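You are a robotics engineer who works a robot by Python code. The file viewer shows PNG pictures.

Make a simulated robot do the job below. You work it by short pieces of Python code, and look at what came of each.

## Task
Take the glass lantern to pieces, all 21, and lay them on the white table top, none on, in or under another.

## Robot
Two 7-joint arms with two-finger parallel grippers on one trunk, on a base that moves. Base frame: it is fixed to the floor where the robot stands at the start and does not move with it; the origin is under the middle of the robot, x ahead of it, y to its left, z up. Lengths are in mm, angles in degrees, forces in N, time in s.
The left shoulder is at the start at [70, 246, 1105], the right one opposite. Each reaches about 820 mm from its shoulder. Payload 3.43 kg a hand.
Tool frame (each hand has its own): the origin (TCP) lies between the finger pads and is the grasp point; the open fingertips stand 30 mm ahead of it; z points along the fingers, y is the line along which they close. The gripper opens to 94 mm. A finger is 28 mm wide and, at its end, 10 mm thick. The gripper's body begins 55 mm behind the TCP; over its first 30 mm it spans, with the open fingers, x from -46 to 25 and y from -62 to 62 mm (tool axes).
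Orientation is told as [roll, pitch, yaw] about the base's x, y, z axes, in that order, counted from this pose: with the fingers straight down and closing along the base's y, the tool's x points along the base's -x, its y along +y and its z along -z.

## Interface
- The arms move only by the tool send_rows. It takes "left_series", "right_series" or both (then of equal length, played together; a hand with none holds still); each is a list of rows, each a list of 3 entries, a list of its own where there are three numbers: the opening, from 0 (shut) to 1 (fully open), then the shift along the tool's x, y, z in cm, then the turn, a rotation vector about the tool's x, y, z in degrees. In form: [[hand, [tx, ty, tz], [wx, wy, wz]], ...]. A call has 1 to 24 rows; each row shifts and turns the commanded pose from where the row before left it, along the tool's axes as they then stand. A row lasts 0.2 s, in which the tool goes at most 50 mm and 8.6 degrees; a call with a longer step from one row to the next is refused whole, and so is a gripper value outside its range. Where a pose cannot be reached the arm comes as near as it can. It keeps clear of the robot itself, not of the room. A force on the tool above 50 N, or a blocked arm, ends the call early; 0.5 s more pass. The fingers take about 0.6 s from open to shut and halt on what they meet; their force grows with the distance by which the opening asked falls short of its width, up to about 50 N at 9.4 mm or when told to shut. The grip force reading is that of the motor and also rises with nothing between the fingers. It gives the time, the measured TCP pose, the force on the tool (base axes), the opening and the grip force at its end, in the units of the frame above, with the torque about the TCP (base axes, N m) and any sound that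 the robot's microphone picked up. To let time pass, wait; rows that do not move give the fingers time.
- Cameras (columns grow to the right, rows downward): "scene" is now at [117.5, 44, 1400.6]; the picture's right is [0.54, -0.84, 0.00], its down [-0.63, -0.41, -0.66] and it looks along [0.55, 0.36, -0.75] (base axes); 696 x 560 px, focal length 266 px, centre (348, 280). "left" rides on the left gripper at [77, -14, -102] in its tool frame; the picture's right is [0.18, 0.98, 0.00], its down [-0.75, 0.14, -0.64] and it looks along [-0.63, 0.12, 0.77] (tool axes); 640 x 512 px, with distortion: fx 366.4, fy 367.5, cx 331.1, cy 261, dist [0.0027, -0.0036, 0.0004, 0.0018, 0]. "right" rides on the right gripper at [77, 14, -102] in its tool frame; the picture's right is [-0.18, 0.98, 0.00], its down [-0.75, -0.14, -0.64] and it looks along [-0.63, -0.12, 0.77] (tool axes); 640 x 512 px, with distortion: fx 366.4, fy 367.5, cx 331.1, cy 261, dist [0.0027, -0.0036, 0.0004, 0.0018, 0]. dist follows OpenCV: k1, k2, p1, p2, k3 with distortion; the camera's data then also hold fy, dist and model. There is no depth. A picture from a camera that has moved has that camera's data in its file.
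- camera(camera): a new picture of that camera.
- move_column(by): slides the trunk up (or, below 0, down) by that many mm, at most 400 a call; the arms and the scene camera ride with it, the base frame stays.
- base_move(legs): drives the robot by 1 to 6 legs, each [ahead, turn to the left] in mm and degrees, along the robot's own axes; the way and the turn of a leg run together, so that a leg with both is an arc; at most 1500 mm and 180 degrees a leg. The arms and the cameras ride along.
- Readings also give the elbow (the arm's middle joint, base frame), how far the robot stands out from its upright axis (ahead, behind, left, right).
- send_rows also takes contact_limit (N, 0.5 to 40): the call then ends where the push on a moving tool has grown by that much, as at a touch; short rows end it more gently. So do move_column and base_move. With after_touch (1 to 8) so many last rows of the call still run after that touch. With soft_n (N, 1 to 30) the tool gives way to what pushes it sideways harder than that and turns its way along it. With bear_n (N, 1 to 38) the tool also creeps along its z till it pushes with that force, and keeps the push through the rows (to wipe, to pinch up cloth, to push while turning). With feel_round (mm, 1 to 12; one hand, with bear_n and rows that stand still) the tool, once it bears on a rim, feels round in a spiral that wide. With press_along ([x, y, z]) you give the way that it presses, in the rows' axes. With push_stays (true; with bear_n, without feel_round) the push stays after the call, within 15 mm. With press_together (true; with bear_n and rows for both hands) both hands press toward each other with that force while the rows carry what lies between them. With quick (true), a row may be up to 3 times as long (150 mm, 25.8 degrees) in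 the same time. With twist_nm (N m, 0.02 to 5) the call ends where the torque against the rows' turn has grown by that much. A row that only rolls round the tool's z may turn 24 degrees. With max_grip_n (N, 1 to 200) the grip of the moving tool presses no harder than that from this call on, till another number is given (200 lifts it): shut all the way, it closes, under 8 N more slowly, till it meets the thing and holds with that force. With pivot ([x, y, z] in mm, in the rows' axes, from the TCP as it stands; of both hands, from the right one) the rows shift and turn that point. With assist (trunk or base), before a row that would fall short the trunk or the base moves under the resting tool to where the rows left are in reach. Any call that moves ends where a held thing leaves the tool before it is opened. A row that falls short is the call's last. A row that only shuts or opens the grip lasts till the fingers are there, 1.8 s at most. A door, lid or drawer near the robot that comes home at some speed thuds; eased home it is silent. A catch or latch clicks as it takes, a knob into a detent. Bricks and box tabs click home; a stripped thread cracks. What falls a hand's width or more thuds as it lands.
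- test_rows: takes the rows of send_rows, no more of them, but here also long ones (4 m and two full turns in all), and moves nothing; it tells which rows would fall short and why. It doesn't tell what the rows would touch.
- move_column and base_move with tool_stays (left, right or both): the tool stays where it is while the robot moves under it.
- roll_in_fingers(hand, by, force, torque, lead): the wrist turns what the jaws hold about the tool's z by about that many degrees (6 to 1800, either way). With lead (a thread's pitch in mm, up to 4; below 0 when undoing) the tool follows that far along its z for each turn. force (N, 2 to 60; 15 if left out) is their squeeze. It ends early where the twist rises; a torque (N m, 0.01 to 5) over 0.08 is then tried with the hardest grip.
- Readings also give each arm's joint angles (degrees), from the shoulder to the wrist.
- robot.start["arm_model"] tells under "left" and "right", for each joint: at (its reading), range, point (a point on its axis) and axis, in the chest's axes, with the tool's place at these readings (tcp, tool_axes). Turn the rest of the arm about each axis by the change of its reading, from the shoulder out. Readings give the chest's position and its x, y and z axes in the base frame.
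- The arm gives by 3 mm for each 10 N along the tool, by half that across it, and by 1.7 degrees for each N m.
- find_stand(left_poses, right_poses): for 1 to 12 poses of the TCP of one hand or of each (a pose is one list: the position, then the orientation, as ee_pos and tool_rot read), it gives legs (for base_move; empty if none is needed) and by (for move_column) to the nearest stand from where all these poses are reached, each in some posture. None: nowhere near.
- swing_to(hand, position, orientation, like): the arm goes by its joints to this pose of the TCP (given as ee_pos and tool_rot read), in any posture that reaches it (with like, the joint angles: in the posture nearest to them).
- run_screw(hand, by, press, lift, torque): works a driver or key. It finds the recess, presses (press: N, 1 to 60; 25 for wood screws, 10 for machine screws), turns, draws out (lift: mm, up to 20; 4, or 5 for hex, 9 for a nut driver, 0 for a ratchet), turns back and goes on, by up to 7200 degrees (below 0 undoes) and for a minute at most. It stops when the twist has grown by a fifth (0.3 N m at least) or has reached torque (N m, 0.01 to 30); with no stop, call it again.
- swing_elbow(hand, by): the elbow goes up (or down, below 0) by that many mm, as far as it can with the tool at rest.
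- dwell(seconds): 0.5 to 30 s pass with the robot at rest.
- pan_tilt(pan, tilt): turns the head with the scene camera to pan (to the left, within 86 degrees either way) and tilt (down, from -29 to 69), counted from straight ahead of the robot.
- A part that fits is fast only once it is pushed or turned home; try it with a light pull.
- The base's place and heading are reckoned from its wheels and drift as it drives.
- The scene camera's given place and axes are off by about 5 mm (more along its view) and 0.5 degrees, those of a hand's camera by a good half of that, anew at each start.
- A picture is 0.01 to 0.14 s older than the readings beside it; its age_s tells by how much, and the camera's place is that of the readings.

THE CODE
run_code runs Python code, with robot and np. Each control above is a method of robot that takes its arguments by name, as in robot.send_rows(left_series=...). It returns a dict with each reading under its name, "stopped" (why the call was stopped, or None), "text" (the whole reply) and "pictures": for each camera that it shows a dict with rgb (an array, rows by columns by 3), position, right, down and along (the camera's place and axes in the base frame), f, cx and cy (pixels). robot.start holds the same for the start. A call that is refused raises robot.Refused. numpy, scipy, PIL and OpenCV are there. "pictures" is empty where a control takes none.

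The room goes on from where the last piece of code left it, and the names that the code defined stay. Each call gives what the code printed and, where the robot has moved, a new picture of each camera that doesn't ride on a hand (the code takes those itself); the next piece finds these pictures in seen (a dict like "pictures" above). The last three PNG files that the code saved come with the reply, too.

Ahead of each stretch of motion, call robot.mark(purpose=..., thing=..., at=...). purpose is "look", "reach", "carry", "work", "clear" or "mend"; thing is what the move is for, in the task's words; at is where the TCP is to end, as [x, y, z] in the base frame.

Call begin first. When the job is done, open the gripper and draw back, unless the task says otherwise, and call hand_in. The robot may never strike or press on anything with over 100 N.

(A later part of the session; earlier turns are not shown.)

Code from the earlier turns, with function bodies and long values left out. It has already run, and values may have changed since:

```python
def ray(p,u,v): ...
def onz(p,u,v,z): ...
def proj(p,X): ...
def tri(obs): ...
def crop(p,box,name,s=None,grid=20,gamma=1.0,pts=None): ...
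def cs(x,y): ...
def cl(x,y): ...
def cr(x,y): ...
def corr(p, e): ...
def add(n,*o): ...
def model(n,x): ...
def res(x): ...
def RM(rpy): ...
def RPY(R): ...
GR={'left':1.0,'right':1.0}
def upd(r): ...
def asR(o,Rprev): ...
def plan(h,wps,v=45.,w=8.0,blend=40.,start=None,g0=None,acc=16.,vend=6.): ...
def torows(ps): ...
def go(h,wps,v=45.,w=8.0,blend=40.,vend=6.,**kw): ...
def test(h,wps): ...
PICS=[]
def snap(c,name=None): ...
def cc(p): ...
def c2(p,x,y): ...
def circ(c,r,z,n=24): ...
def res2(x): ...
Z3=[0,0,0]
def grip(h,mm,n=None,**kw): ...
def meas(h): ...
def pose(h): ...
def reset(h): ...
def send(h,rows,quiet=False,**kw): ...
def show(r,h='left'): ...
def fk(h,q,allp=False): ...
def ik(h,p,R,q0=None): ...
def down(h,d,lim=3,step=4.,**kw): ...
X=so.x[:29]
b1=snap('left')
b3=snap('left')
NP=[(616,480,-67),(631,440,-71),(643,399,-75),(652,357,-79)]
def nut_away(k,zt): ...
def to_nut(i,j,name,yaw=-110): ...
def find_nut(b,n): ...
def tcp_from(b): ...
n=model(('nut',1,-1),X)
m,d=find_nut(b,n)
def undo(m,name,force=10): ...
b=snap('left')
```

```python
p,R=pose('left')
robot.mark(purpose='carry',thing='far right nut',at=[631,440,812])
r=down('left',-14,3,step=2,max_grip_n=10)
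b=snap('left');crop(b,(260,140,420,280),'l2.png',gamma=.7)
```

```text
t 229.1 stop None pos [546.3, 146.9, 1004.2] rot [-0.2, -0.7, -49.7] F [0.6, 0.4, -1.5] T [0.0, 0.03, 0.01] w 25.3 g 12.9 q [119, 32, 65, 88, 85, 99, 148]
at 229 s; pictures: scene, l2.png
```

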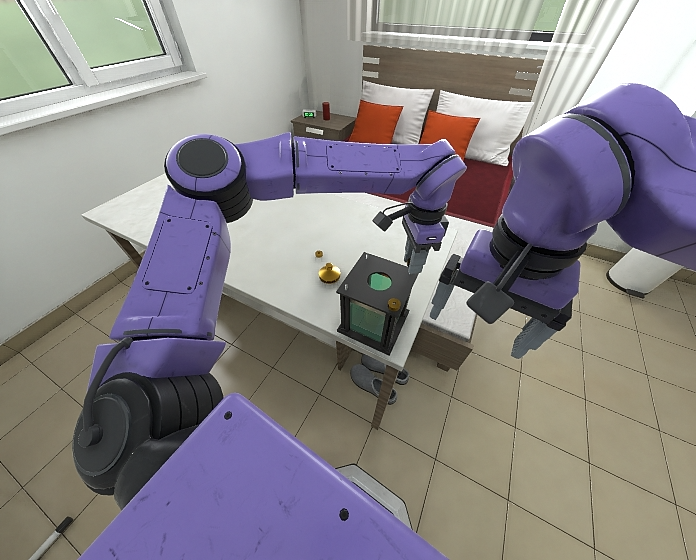

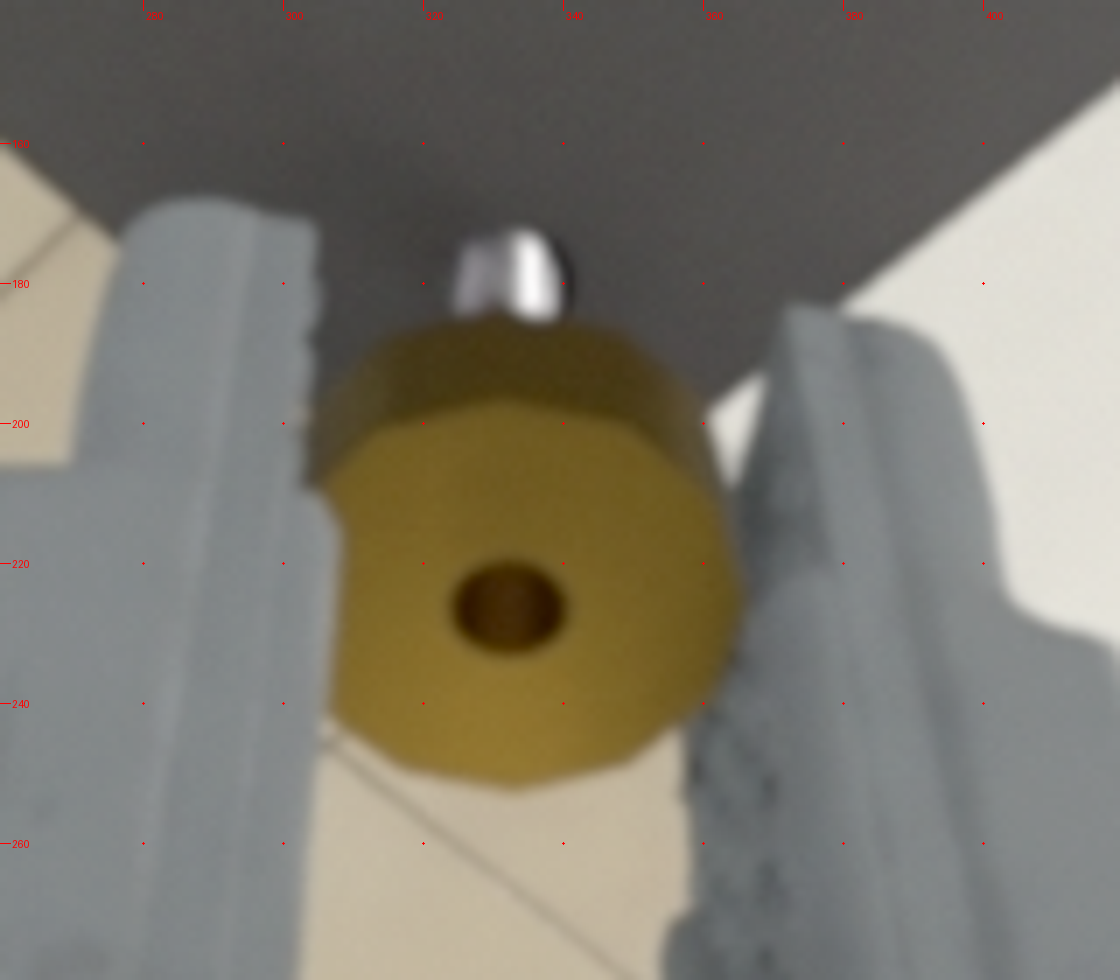

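```python
def nut_away(k,zt,via):
    x,y,yaw=NP[k];p,R=pose('left')
    robot.mark(purpose='carry',thing='nut',at=[x,y,zt])
    r=go('left',[(via,yaw*.3+RPY(R)[2]*.7,0),([x,y,960],yaw,0),([x,y,zt+9],yaw,0)],blend=55,v=40)
    if r['stopped']: return r
    return down('left',16,3,step=3)
r=nut_away(1,812,[590,240,1030])
b=snap('left');crop(b,(200,40,460,300),'l2.png',gamma=.7)
n=model(('nut',-1,-1),X)
print(test('left',[([600,400,1030],-80,None),([n[0],n[1],1030],-130,None),([n[0],n[1],982],-130,None),([n[0],n[1],982],-65,None),([n[0],n[1],982],-150,None),([n[0],n[1],982],-240,None)]))
```

```text
t 232.5 stop None pos [630.6, 441.0, 821.4] rot [0.1, 0.1, -70.9] F [0.1, 0.5, -0.9] T [0.02, -0.02, 0.0] w 25.3 g 12.3 q [94, 40, 58, 44, 90, 85, 84]
t 234.2 stop stopped in row 6 (left hand): the force on the tool changed by as much as was asked; the commanded pose now lies on the row's line, as far along as the tool got pos [631.7, 439.3, 811.3] rot [0.1, 0.1, -70.9] F [0.5, -0.1, -0.1] T [0.02, 0.03, 0.02] w 25.3 g 12.7 q [92, 39, 58, 43, 90, 84, 84]
    ["stopped in row 6 (left hand): the force on the tool changed by as much as was asked; the commanded pose now lies on the row's line, as far along as the tool got"]
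every row is in reach
at 234 s; pictures: scene, l2.png
```

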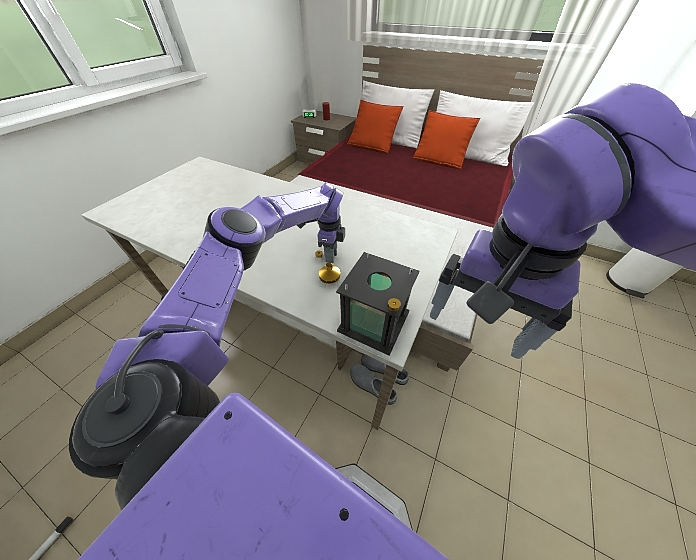

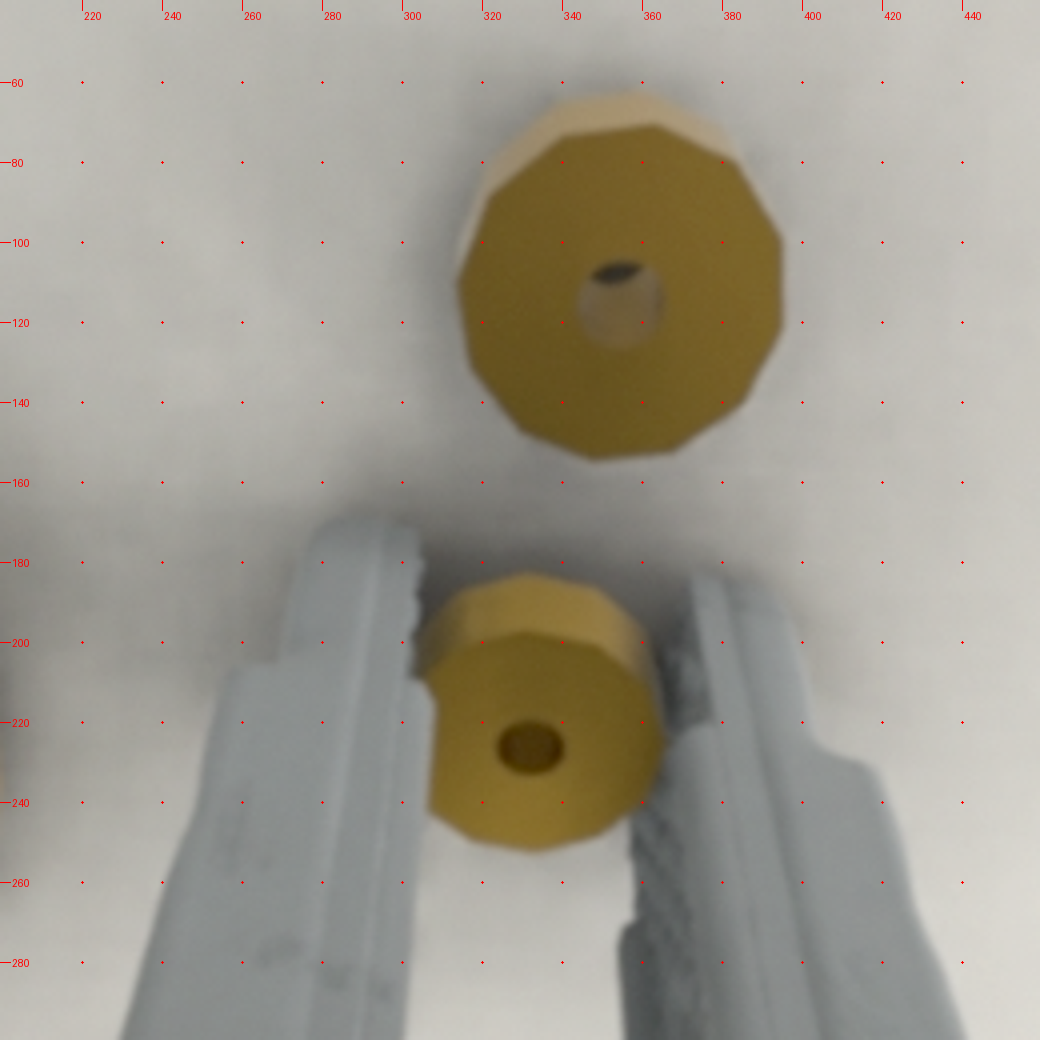

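```python
def send2(lrows,rrows,**kw):
    n=max(len(lrows),len(rrows))
    lrows=lrows+[[lrows[-1][0],Z3,Z3]]*(n-len(lrows));rrows=rrows+[[rrows[-1][0],Z3,Z3]]*(n-len(rrows))
    for i in range(0,n,24):
        r=send('left',lrows[i:i+24],right_series=rrows[i:i+24],**kw);GR['right']=rrows[i:i+24][-1][0];reset('right')
        if r['stopped']:break
    show(r,'right');return r
p,R=pose('left')
robot.mark(purpose='clear',thing='nut',at=[p[0],p[1],900])
grip('left',38,quiet=True)
robot.mark(purpose='reach',thing='near right nut',at=[n[0],n[1],1005])
r=send2(torows(plan('left',[([p[0]-10,p[1]-5,1030],None,None),([n[0],n[1],1035],-145,None),([n[0],n[1],1005],-145,None)],blend=55)),torows(plan('right',[([320,-80,1124],None,None)],v=25)))
b=snap('left')
m,d=find_nut(b,n);print(n,m,d,tcp_from(b),pose('left')[0])
crop(cc(b),(0,0,640,512),'l.png',gamma=.7,s=2,grid=40,pts=circ(m,13,m[2]))
```

```text
t 238.9 stop None pos [435.7, 136.5, 1004.5] rot [-0.3, -0.2, -145.2] F [0.3, 0.7, 0.7] T [-0.02, -0.01, -0.03] w 38.1 g 0.1 q [127, 42, 64, 114, 86, 97, 68]
t 238.9 stop None pos [320.2, -81.2, 1125.6] rot [0.1, 0.0, -0.1] F [-1.8, -0.2, -0.5] T [0.01, 0.0, -0.05] w 93.9 g 0.0 q [131, 39, 89, 120, 91, 118, -137]
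[436.99897684 136.93020085 963.08142458] [436.55486592 137.09827467 963.08142458] 1.0961926002116618 (array([ 435.5,  137.4, 1002.1]), array([  -0.24,   -0.16, -145.09])) [ 436.56598456  136.78680056 1004.83333333]
at 239 s; pictures: scene, l.png
```

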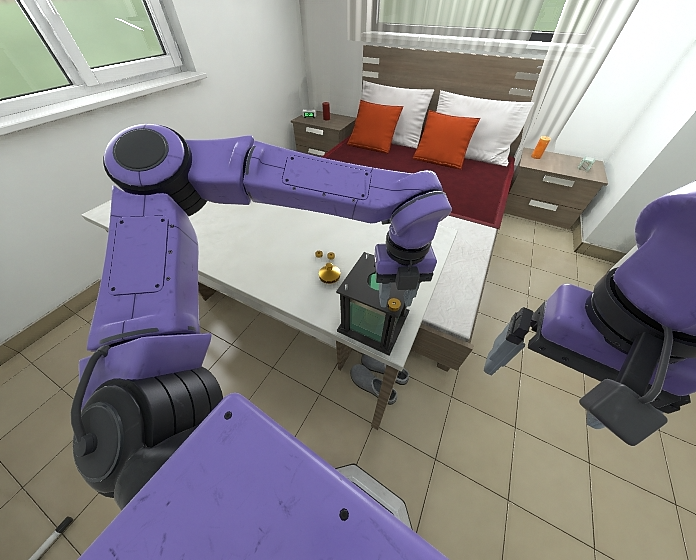

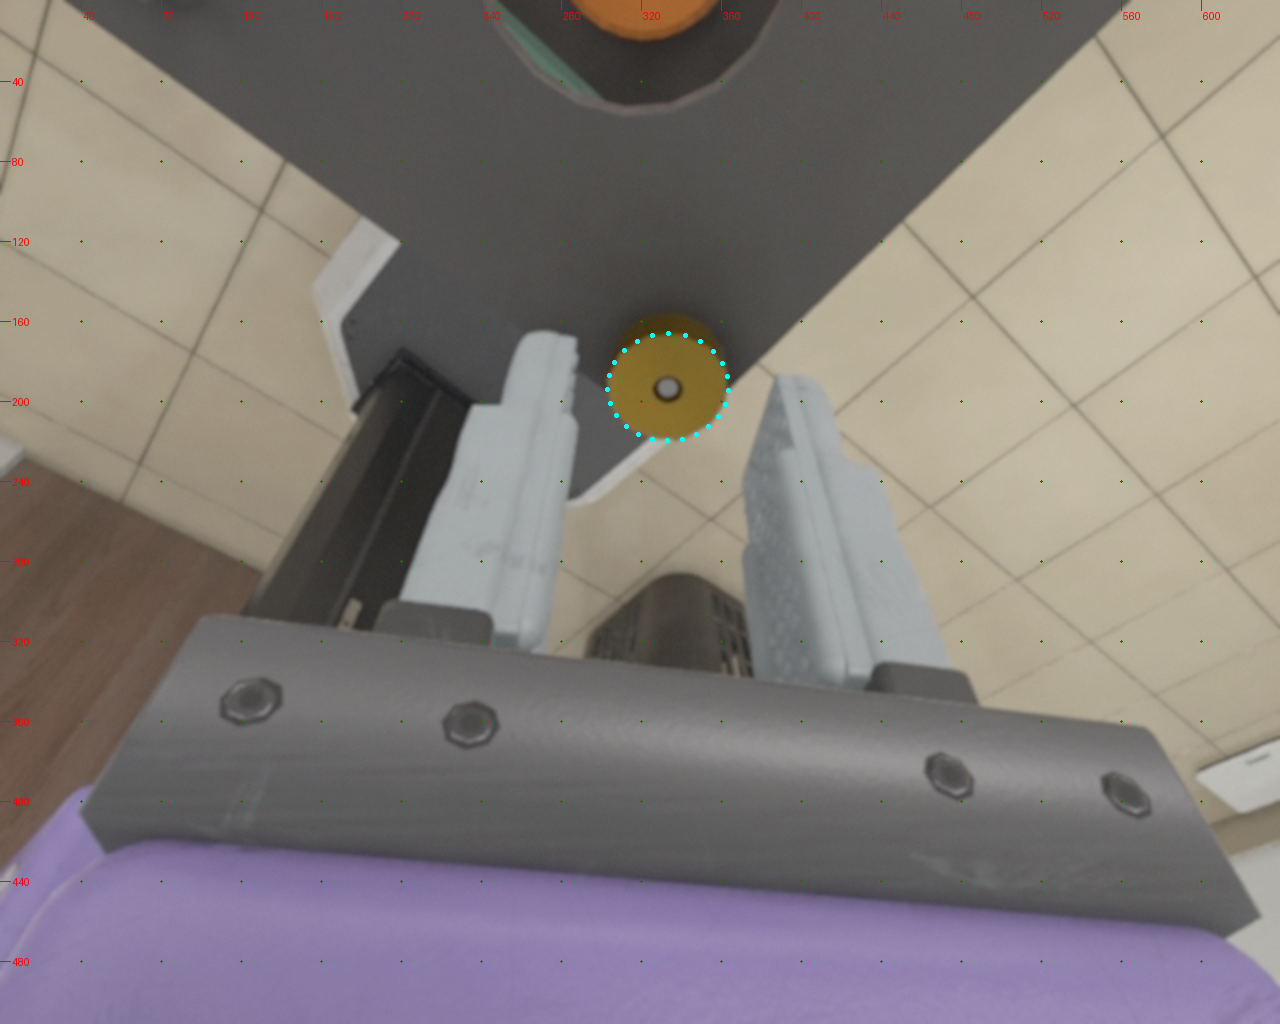

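```python
r=undo([436.8,136.5],'near right nut')
b=snap('left');crop(b,(260,140,420,280),'l2.png',gamma=.7)
```

```text
t 239.8 stop None pos [436.7, 137.5, 981.2] rot [-0.3, -0.2, -145.2] F [-0.5, -0.6, -0.1] T [0.0, -0.01, 0.0] w 35.2 g 0.1 q [125, 42, 63, 115, 84, 94, 70]
t 301.0 stop it has come off its thread and is still held pos [437.1, 137.0, 988.0] rot [0.4, -0.5, -64.5] F [0.6, 0.3, -0.8] T [0.0, 0.02, -0.02] w 23.4 g 13.1 q [127, 42, 62, 115, 86, 93, 151]
    ['fingers rolled: -1520.0', 'strokes: 9']
at 301 s; pictures: scene, l2.png
```

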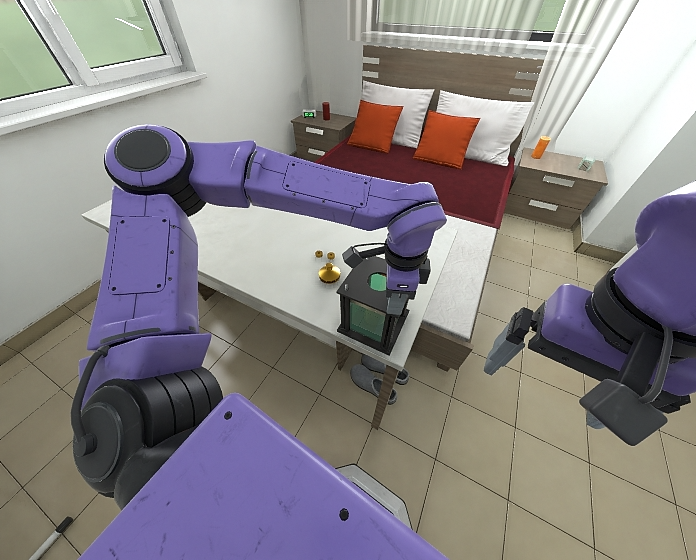

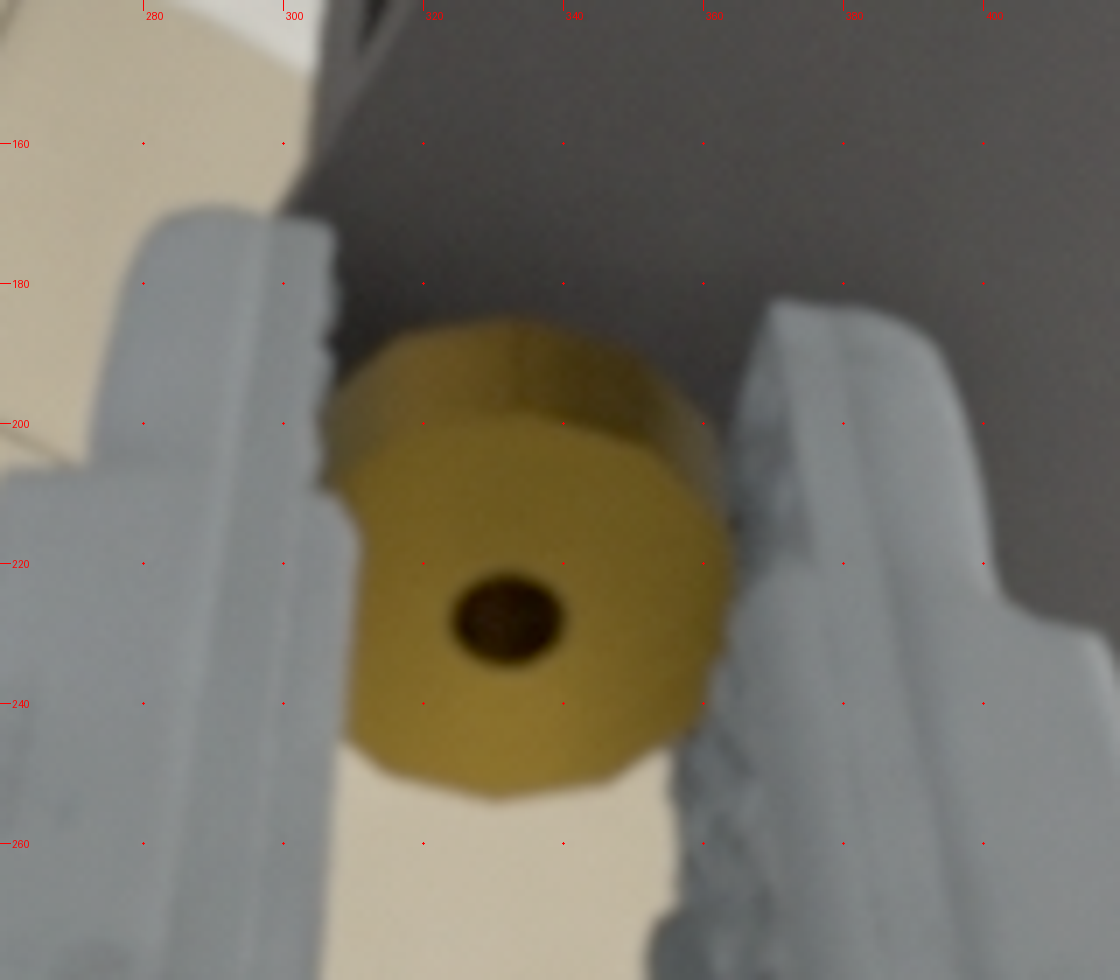

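```python
robot.mark(purpose='carry',thing='near right nut',at=[643,399,811])
r=down('left',-15,3,step=2,max_grip_n=10)
b=snap('left');crop(b,(260,140,420,280),'l2.png',gamma=.7)
s=snap('scene'); crop(s,(320,240,440,360),'s.png',gamma=.8)
```

```text
t 302.9 stop None pos [435.4, 138.0, 1004.5] rot [0.4, -0.5, -64.5] F [-0.1, 0.4, -0.7] T [-0.04, -0.01, 0.02] w 23.4 g 13.7 q [129, 42, 62, 114, 87, 95, 150]
at 303 s; pictures: scene, l2.png, s.png
```

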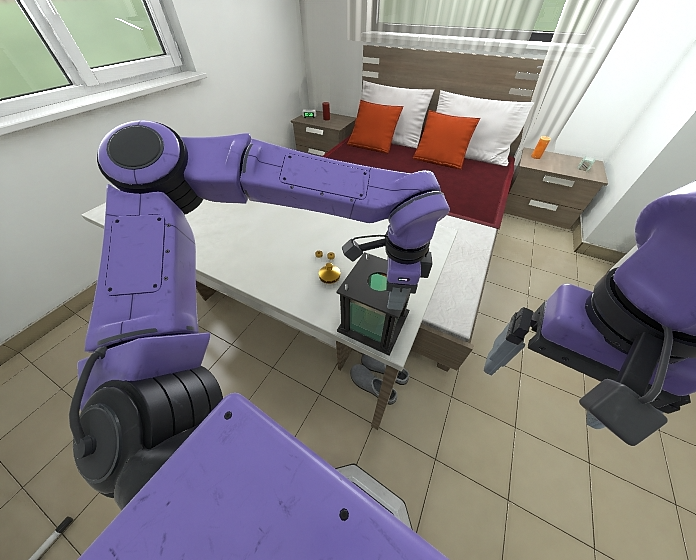

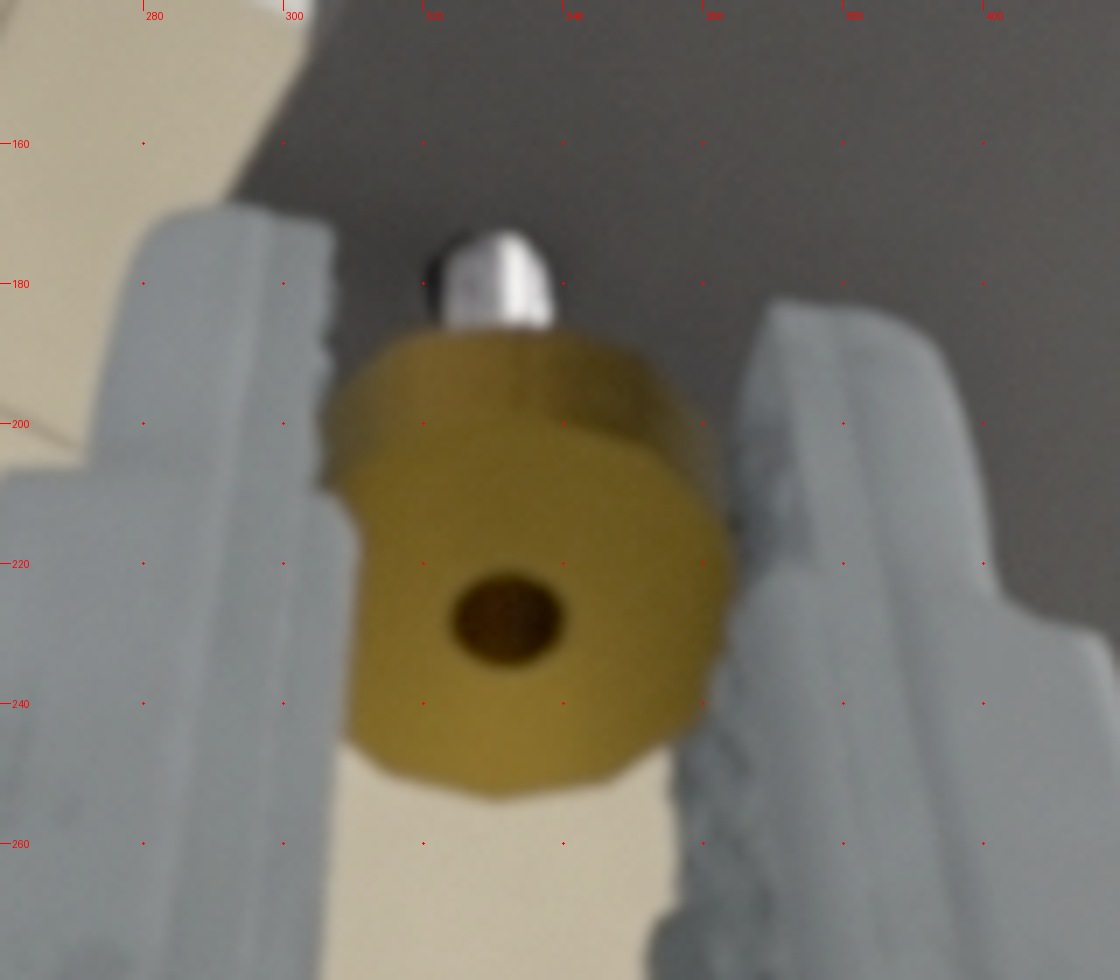

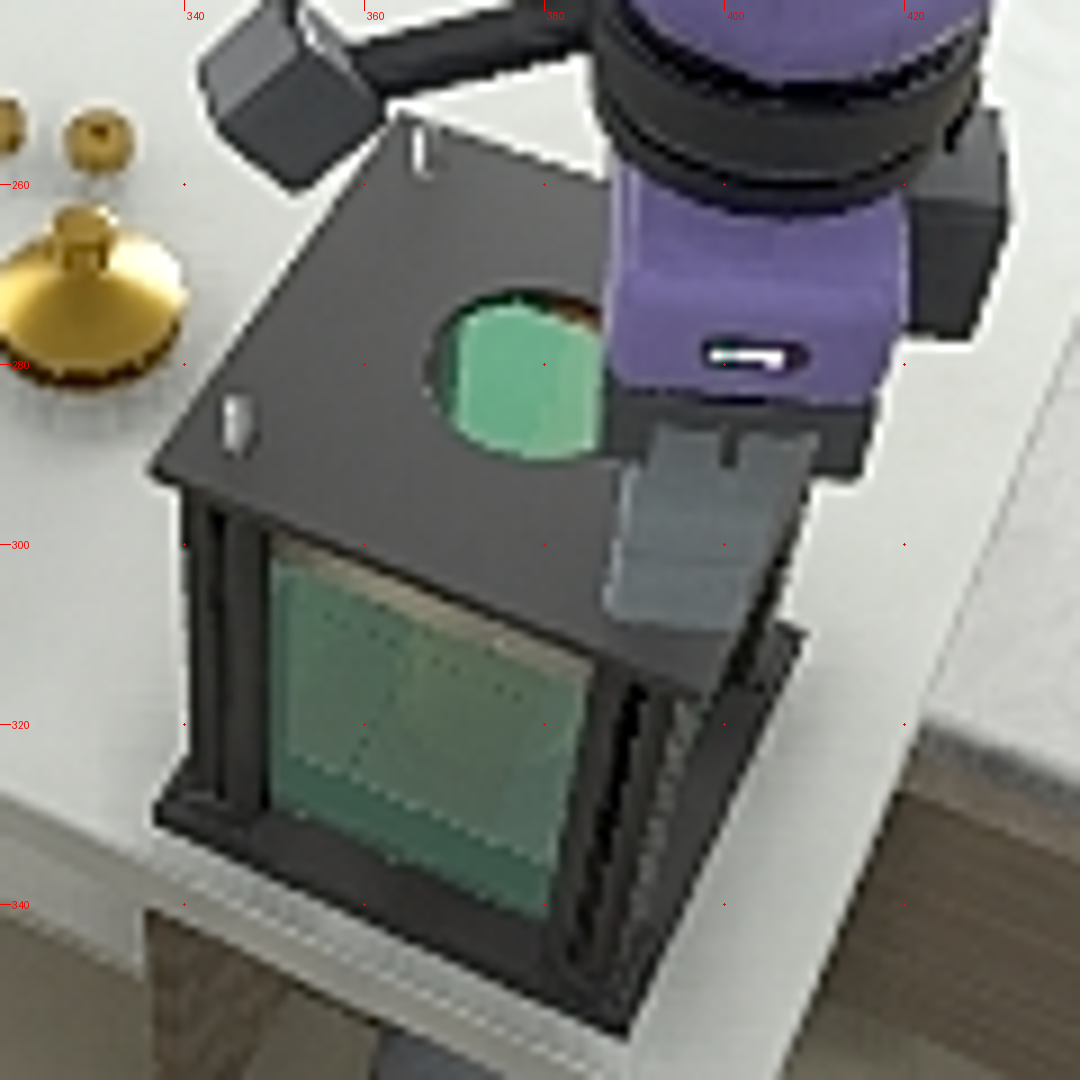

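```python
r=nut_away(2,811,[560,290,1045])
for q in PICS:
    if q['cam']=='left': print(q['i'],tcp_from(q))
```

```text
t 306.5 stop None pos [643.4, 399.8, 822.1] rot [0.2, 0.2, -74.8] F [0.0, 0.1, 0.2] T [-0.03, 0.0, 0.01] w 23.4 g 13.6 q [95, 35, 55, 45, 92, 84, 85]
t 308.2 stop stopped in row 6 (left hand): the force on the tool changed by as much as was asked; the commanded pose now lies on the row's line, as far along as the tool got pos [644.2, 399.0, 809.7] rot [0.2, 0.2, -74.8] F [0.7, -0.4, 0.6] T [0.01, 0.04, -0.01] w 23.4 g 13.7 q [93, 34, 55, 43, 93, 83, 85]
    ["stopped in row 6 (left hand): the force on the tool changed by as much as was asked; the commanded pose now lies on the row's line, as far along as the tool got"]
0 (array([ 486.8,  199. , 1074.2]), array([ -0.1 ,  -0.2 , -40.05]))
2 (array([ 484.8,  196.5, 1016.3]), array([  0.3 ,   0.22, -39.96]))
3 (array([ 485.3,  196.9, 1036.2]), array([  0.35,   0.21, -39.91]))
7 (array([557. , 395. , 851.3]), array([ 2.400e-01, -3.000e-02, -5.989e+01]))
9 (array([ 536.9,  257. , 1008.2]), array([ 4.000e-02,  1.100e-01, -8.512e+01]))
10 (array([538.1, 254.8, 984.8]), array([ -0.18,   0.13, -85.17]))
11 (array([537. , 256.2, 985.5]), array([ 3.000e-02, -3.100e-01, -8.475e+01]))
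12 (array([535.8, 256.4, 992.7]), array([ 5.400e-01, -3.000e-02, -3.442e+01]))
13 (array([616.6, 479.8, 814. ]), array([ 1.30e-01, -3.00e-02, -6.69e+01]))
15 (array([ 426.7,  246.2, 1004.7]), array([ 7.0000e-02,  2.1000e-01, -1.1005e+02]))
16 (array([425.9, 247.7, 993.3]), array([  0.94,  -0.27, -50.04]))
18 (array([ 519.8,  334. , 1034.9]), array([  0.47,  -0.15, -59.46]))
20 (array([ 546.9,  145.3, 1002.9]), array([-1.5000e-01,  1.2000e-01, -1.2977e+02]))
21 (array([545.9, 146.6, 988.6]), array([ -0.11,  -0.57, -49.61]))
22 (array([ 545.9,  147.7, 1004.1]), array([ -0.23,  -0.68, -49.67]))
23 (array([631.2, 440.3, 809.9]), array([-2.000e-02,  1.000e-01, -7.094e+01]))
24 (array([ 435.5,  137.4, 1002.1]), array([  -0.24,   -0.16, -145.09]))
25 (array([435.6, 136.4, 988.5]), array([  0.49,  -0.5 , -64.46]))
26 (array([ 437.2,  138.3, 1004.4]), array([  0.51,  -0.44, -64.47]))
at 308 s; pictures: scene
```

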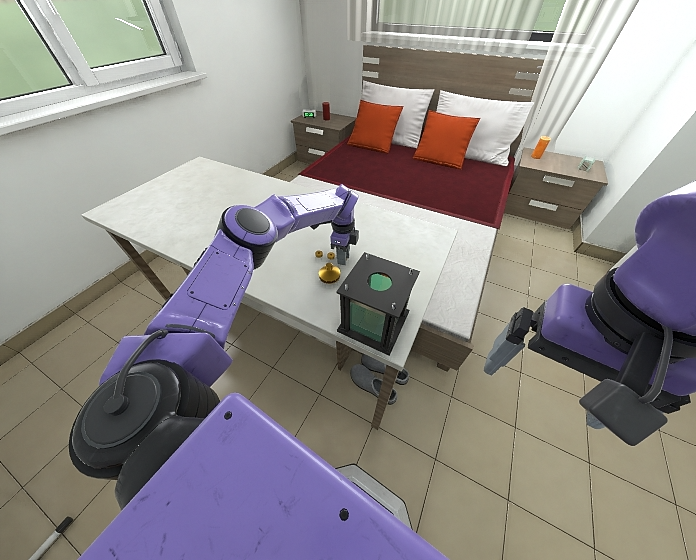

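```python
ZT=780.
C0=X[:2].copy();YW=X[2]
def W(u,v,z):
    c,s=np.cos(np.radians(YW)),np.sin(np.radians(YW));return np.array([C0[0]+c*u-s*v,C0[1]+s*u+c*v,z])
def Lc(p):
    c,s=np.cos(np.radians(YW)),np.sin(np.radians(YW));d=np.array(p[:2])-C0;return np.array([c*d[0]+s*d[1],-s*d[0]+c*d[1],p[2]]).round(1)
crop(cc(PICS[20]),(60,50,260,230),'a.png',gamma=.7,pts=circ(C0,25,948))
crop(cc(PICS[18]),(20,100,320,320),'b.png',gamma=.7,pts=circ(C0,25,948)+[W(u,-52,z) for u in (-20,0,20) for z in (940,930,920,910)]+[W(u,55,z) for u in (-20,0,20) for z in (900,880,860)])
rr=snap('right');crop(rr,(400,60,640,300),'r.png',gamma=.7)
```

```text
at 308 s; pictures: a.png, b.png, r.png
```

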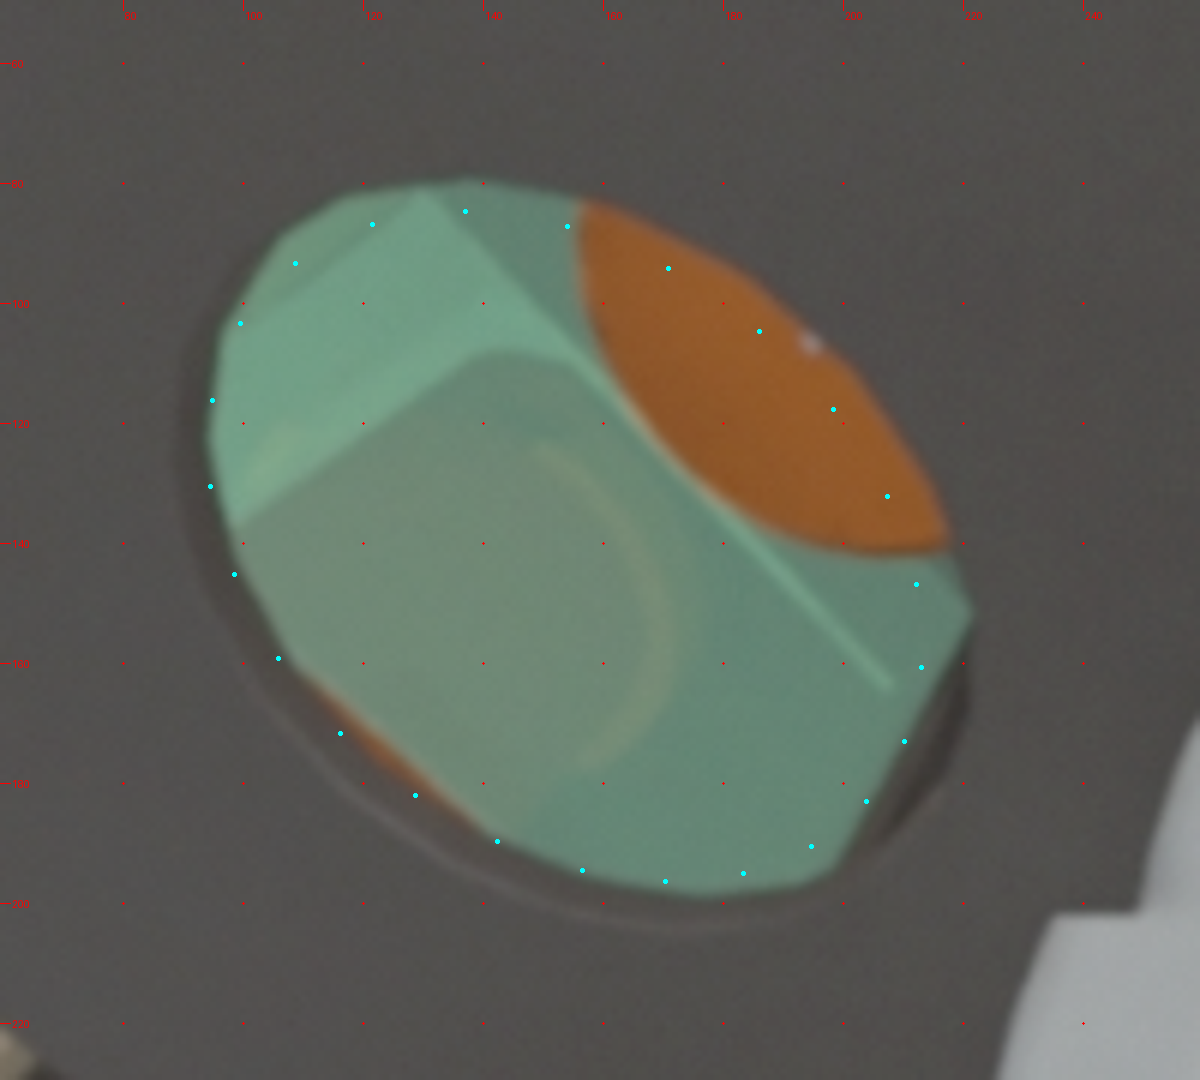

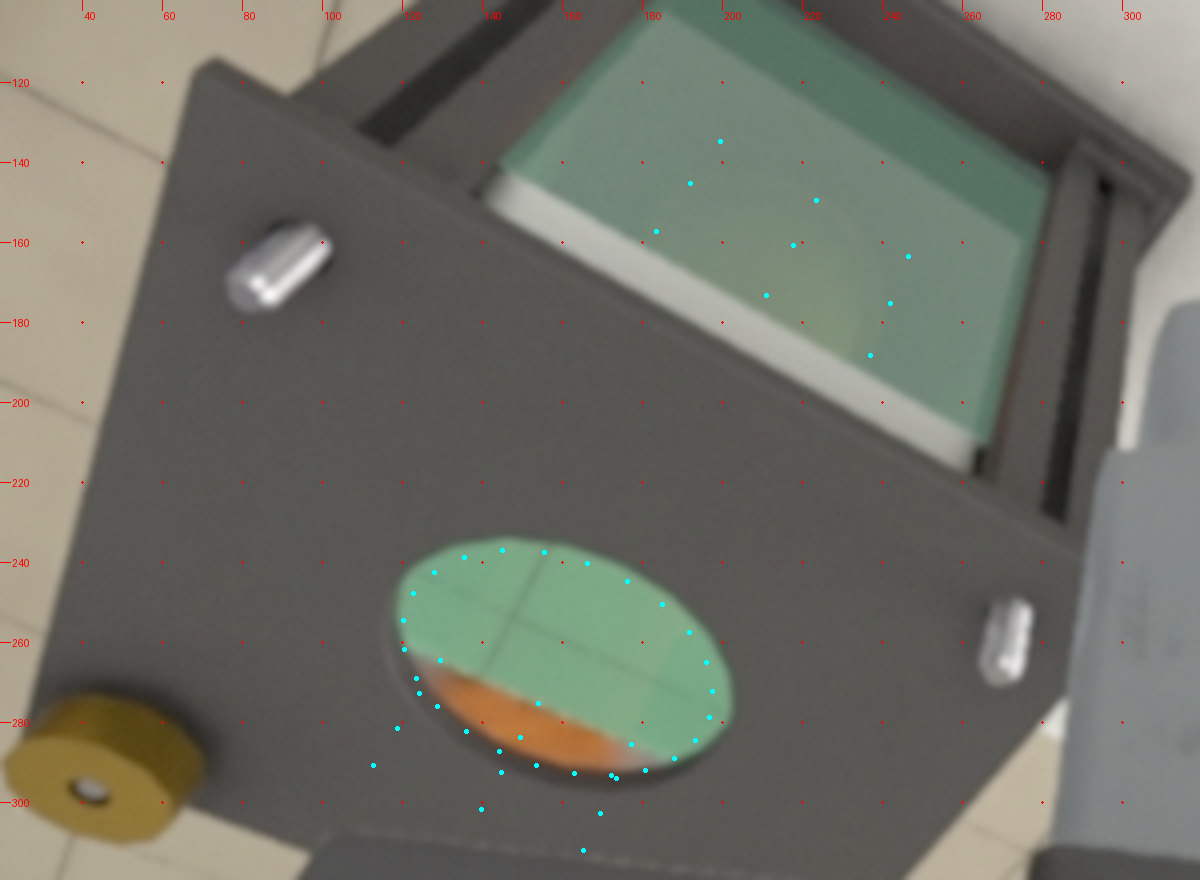

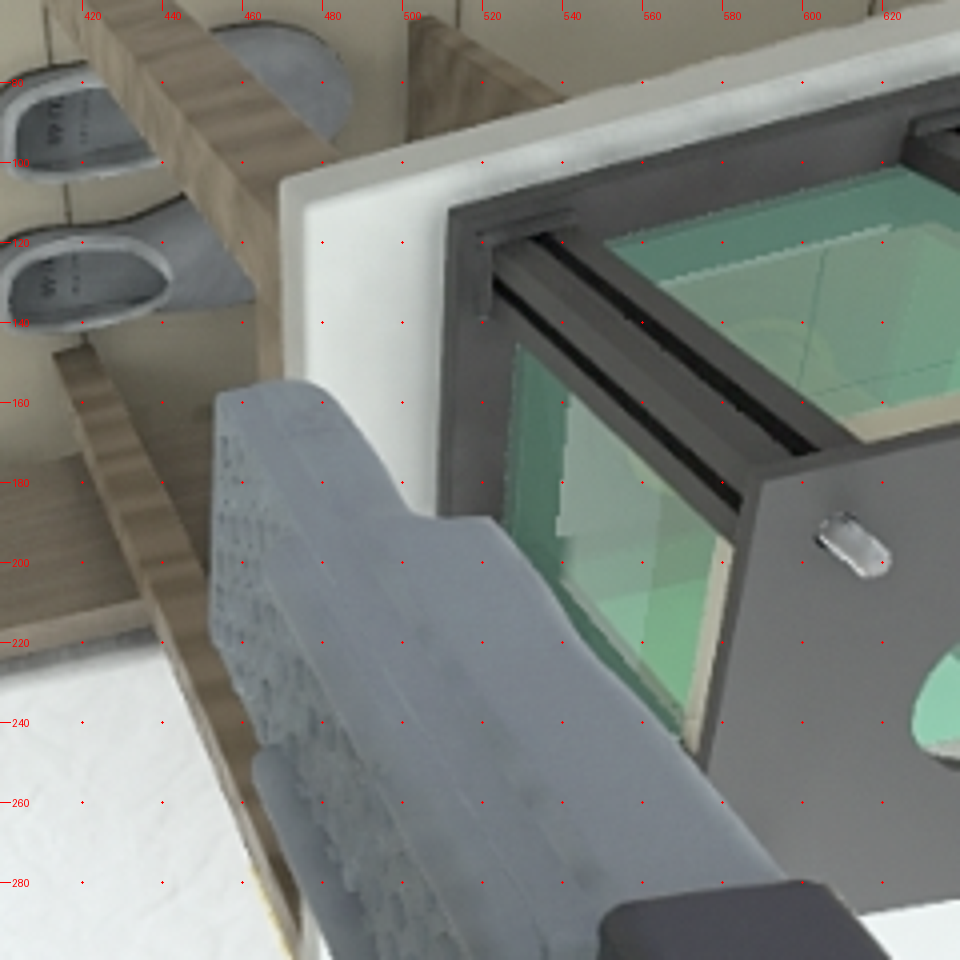

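```python
p,R=pose('left')
robot.mark(purpose='clear',thing='nut',at=[p[0],p[1],900])
grip('left',38,quiet=True)
g=W(-48,0,970)
robot.mark(purpose='reach',thing='lantern roof',at=g.tolist())
r=go('left',[([p[0]-2,p[1]-2,900],None,38),([p[0]-20,p[1]-20,1030],None,50),([g[0],g[1],1035],-85,66),([g[0],g[1],995],-85,66)],blend=55)
b=snap('left')
crop(cc(b),(0,0,640,512),'l.png',gamma=.7,s=2,grid=40,pts=circ(C0,28,948)+[W(-72,v,948) for v in(-14,0,14)])
```

```text
t 312.2 stop None pos [438.0, 194.3, 996.9] rot [0.1, 0.1, -85.1] F [-0.2, -0.7, 0.6] T [0.02, 0.01, 0.0] w 65.6 g 0.1 q [132, 51, 57, 117, 84, 97, 122]
at 312 s; pictures: scene, l.png
```

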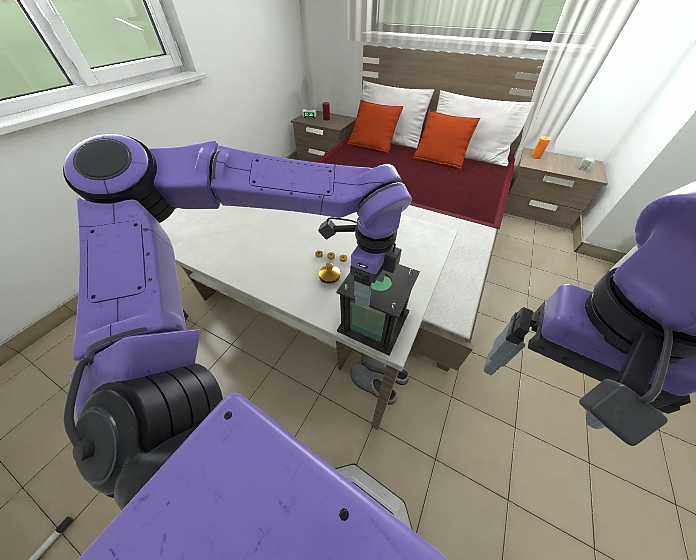

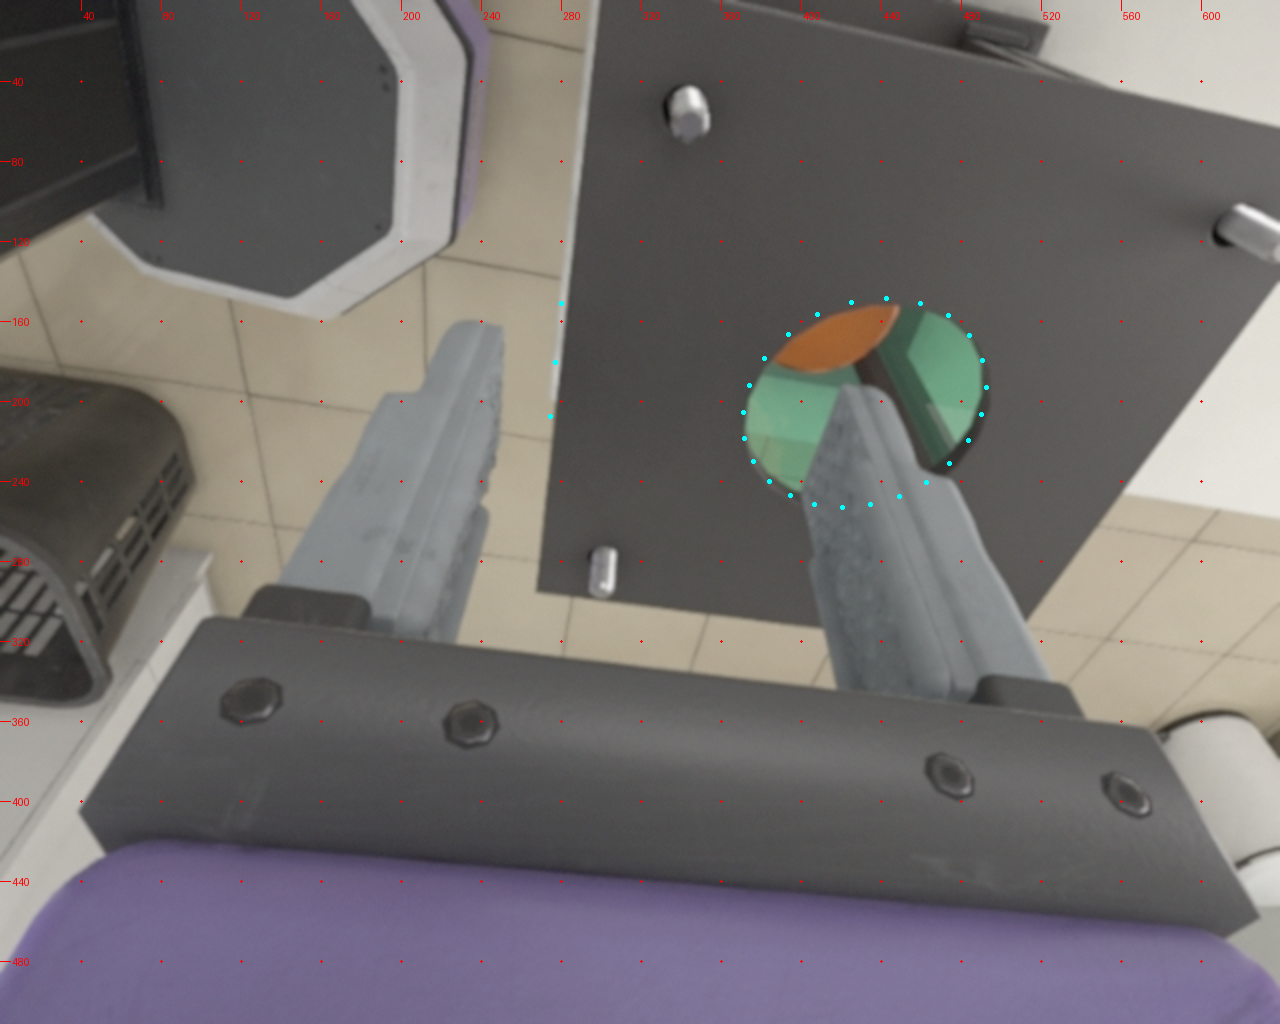

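```python
r=go('left',[([g[0]+.3,g[1]-.5,968],-85,62)],v=15)
r=grip('left',0,28)
robot.mark(purpose='carry',thing='lantern roof',at=[424,521,810])
r=down('left',-22,9,step=2.5)
b=snap('left');crop(b,(0,0,640,400),'l.png',gamma=.7,s=2,grid=40)
rr=snap('right');crop(rr,(480,90,640,290),'r.png',gamma=.7)
```

```text
t 313.2 stop None pos [438.7, 192.6, 968.0] rot [0.0, 0.1, -85.1] F [0.3, 0.3, -0.1] T [0.03, 0.02, 0.03] w 62.6 g 0.1 q [129, 51, 56, 118, 82, 93, 125]
t 314.3 stop None pos [438.5, 192.6, 967.6] rot [0.0, 0.1, -85.1] F [-1.3, 1.4, 0.0] T [-0.05, -0.02, 0.02] w 44.0 g 24.7 q [128, 51, 56, 118, 82, 93, 125]
    ['left_mean force: [-0.66, -0.03, -0.2]']
t 316.5 stop None pos [437.0, 193.1, 988.0] rot [-0.3, 0.1, -85.0] F [0.0, 0.4, -2.5] T [-0.03, 0.14, 0.0] w 44.0 g 24.7 q [131, 51, 57, 117, 83, 96, 122]
at 316 s; pictures: scene, l.png, r.png
```

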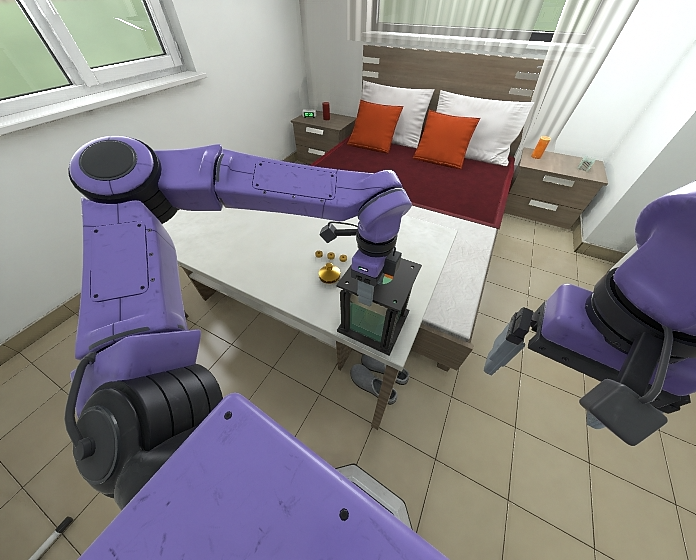

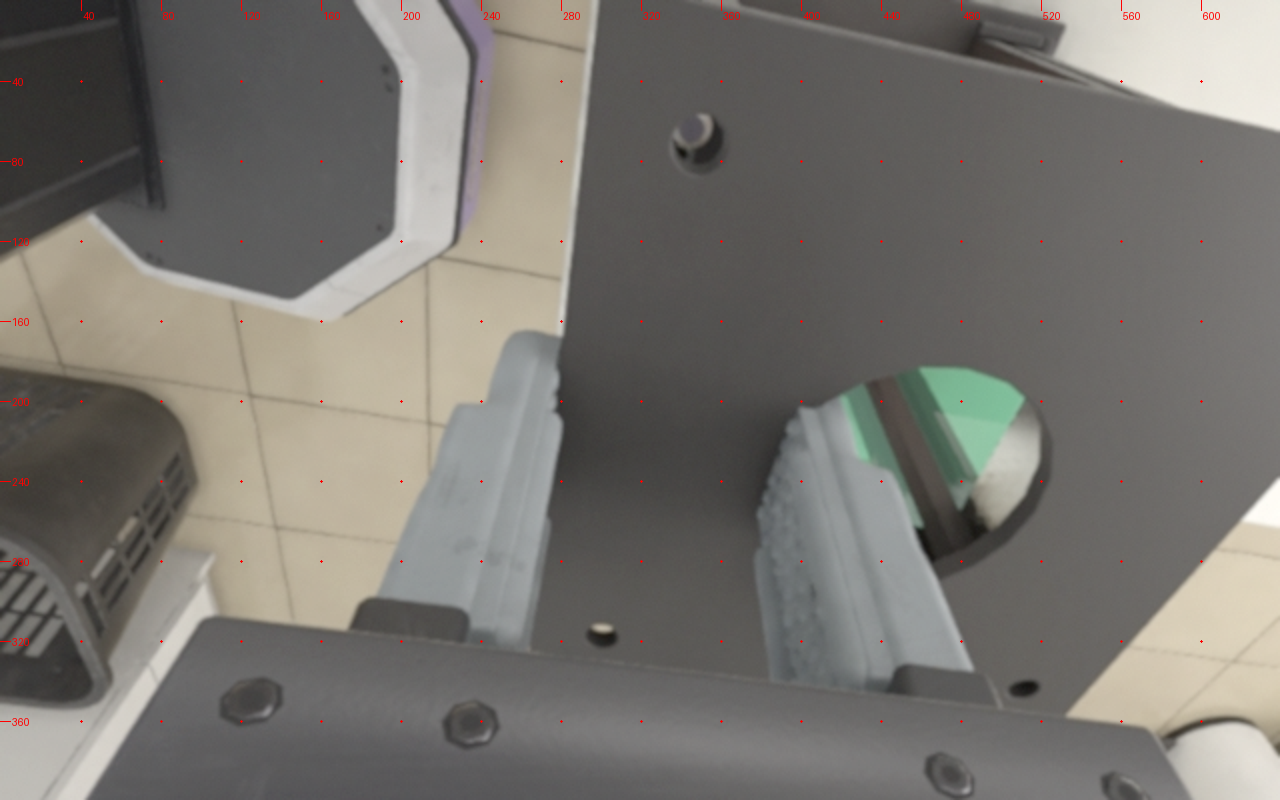

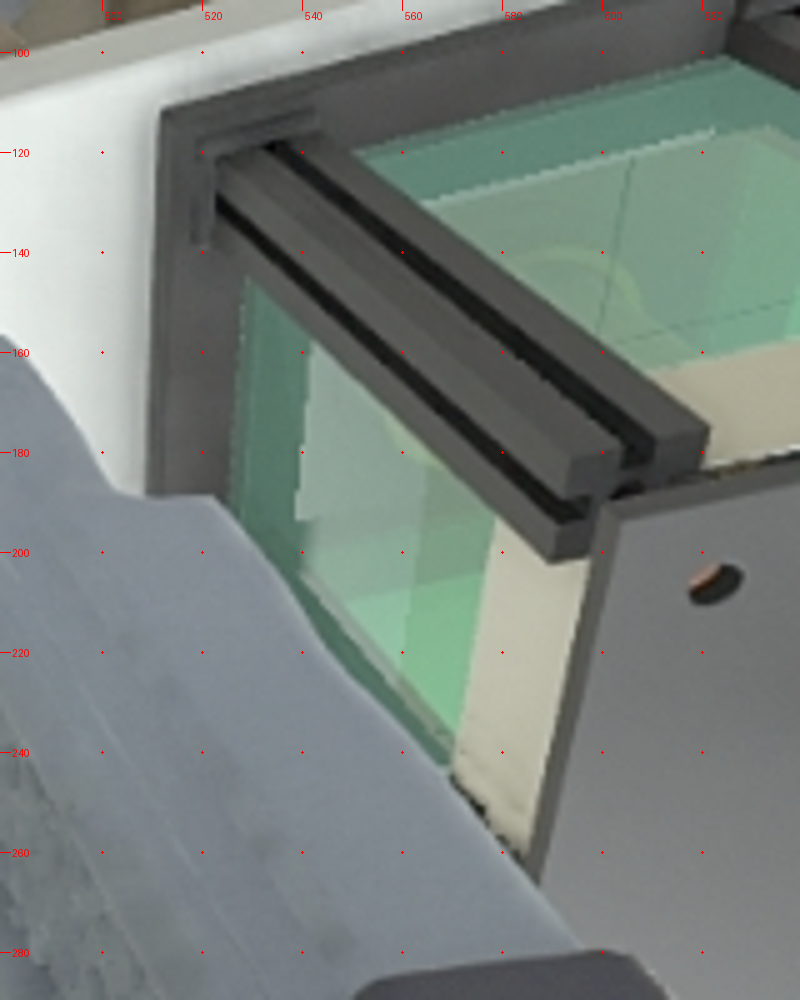

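```python
p,R=pose('left')
r=go('left',[([p[0],p[1],1030],None,None),([426,505,1020],-85,None),([424,521,822],-85,None)],blend=60,v=38)
if not r['stopped']: r=down('left',18,4,step=3)
b=snap('left');crop(b,(0,0,640,400),'l.png',gamma=.7,s=2,grid=40)
rr=snap('right');crop(rr,(480,90,640,330),'r.png',gamma=.7)
s=snap('scene'); crop(s,(320,240,440,360),'s.png',gamma=.8)
```

```text
t 320.9 stop None pos [422.8, 520.9, 821.0] rot [0.0, -0.2, -85.0] F [0.5, 1.0, -2.7] T [0.0, 0.11, -0.02] w 44.0 g 24.8 q [141, 90, 24, 98, 62, 89, 76]
t 322.6 stop stopped in row 6 (left hand): the force on the tool changed by as much as was asked; the commanded pose now lies on the row's line, as far along as the tool got pos [424.9, 522.1, 809.3] rot [0.0, -0.1, -85.0] F [-1.0, -0.1, -2.0] T [0.04, 0.18, -0.02] w 44.0 g 24.9 q [139, 88, 23, 97, 65, 85, 78]
    ["stopped in row 6 (left hand): the force on the tool changed by as much as was asked; the commanded pose now lies on the row's line, as far along as the tool got"]
at 323 s; pictures: scene, l.png, r.png, s.png
```

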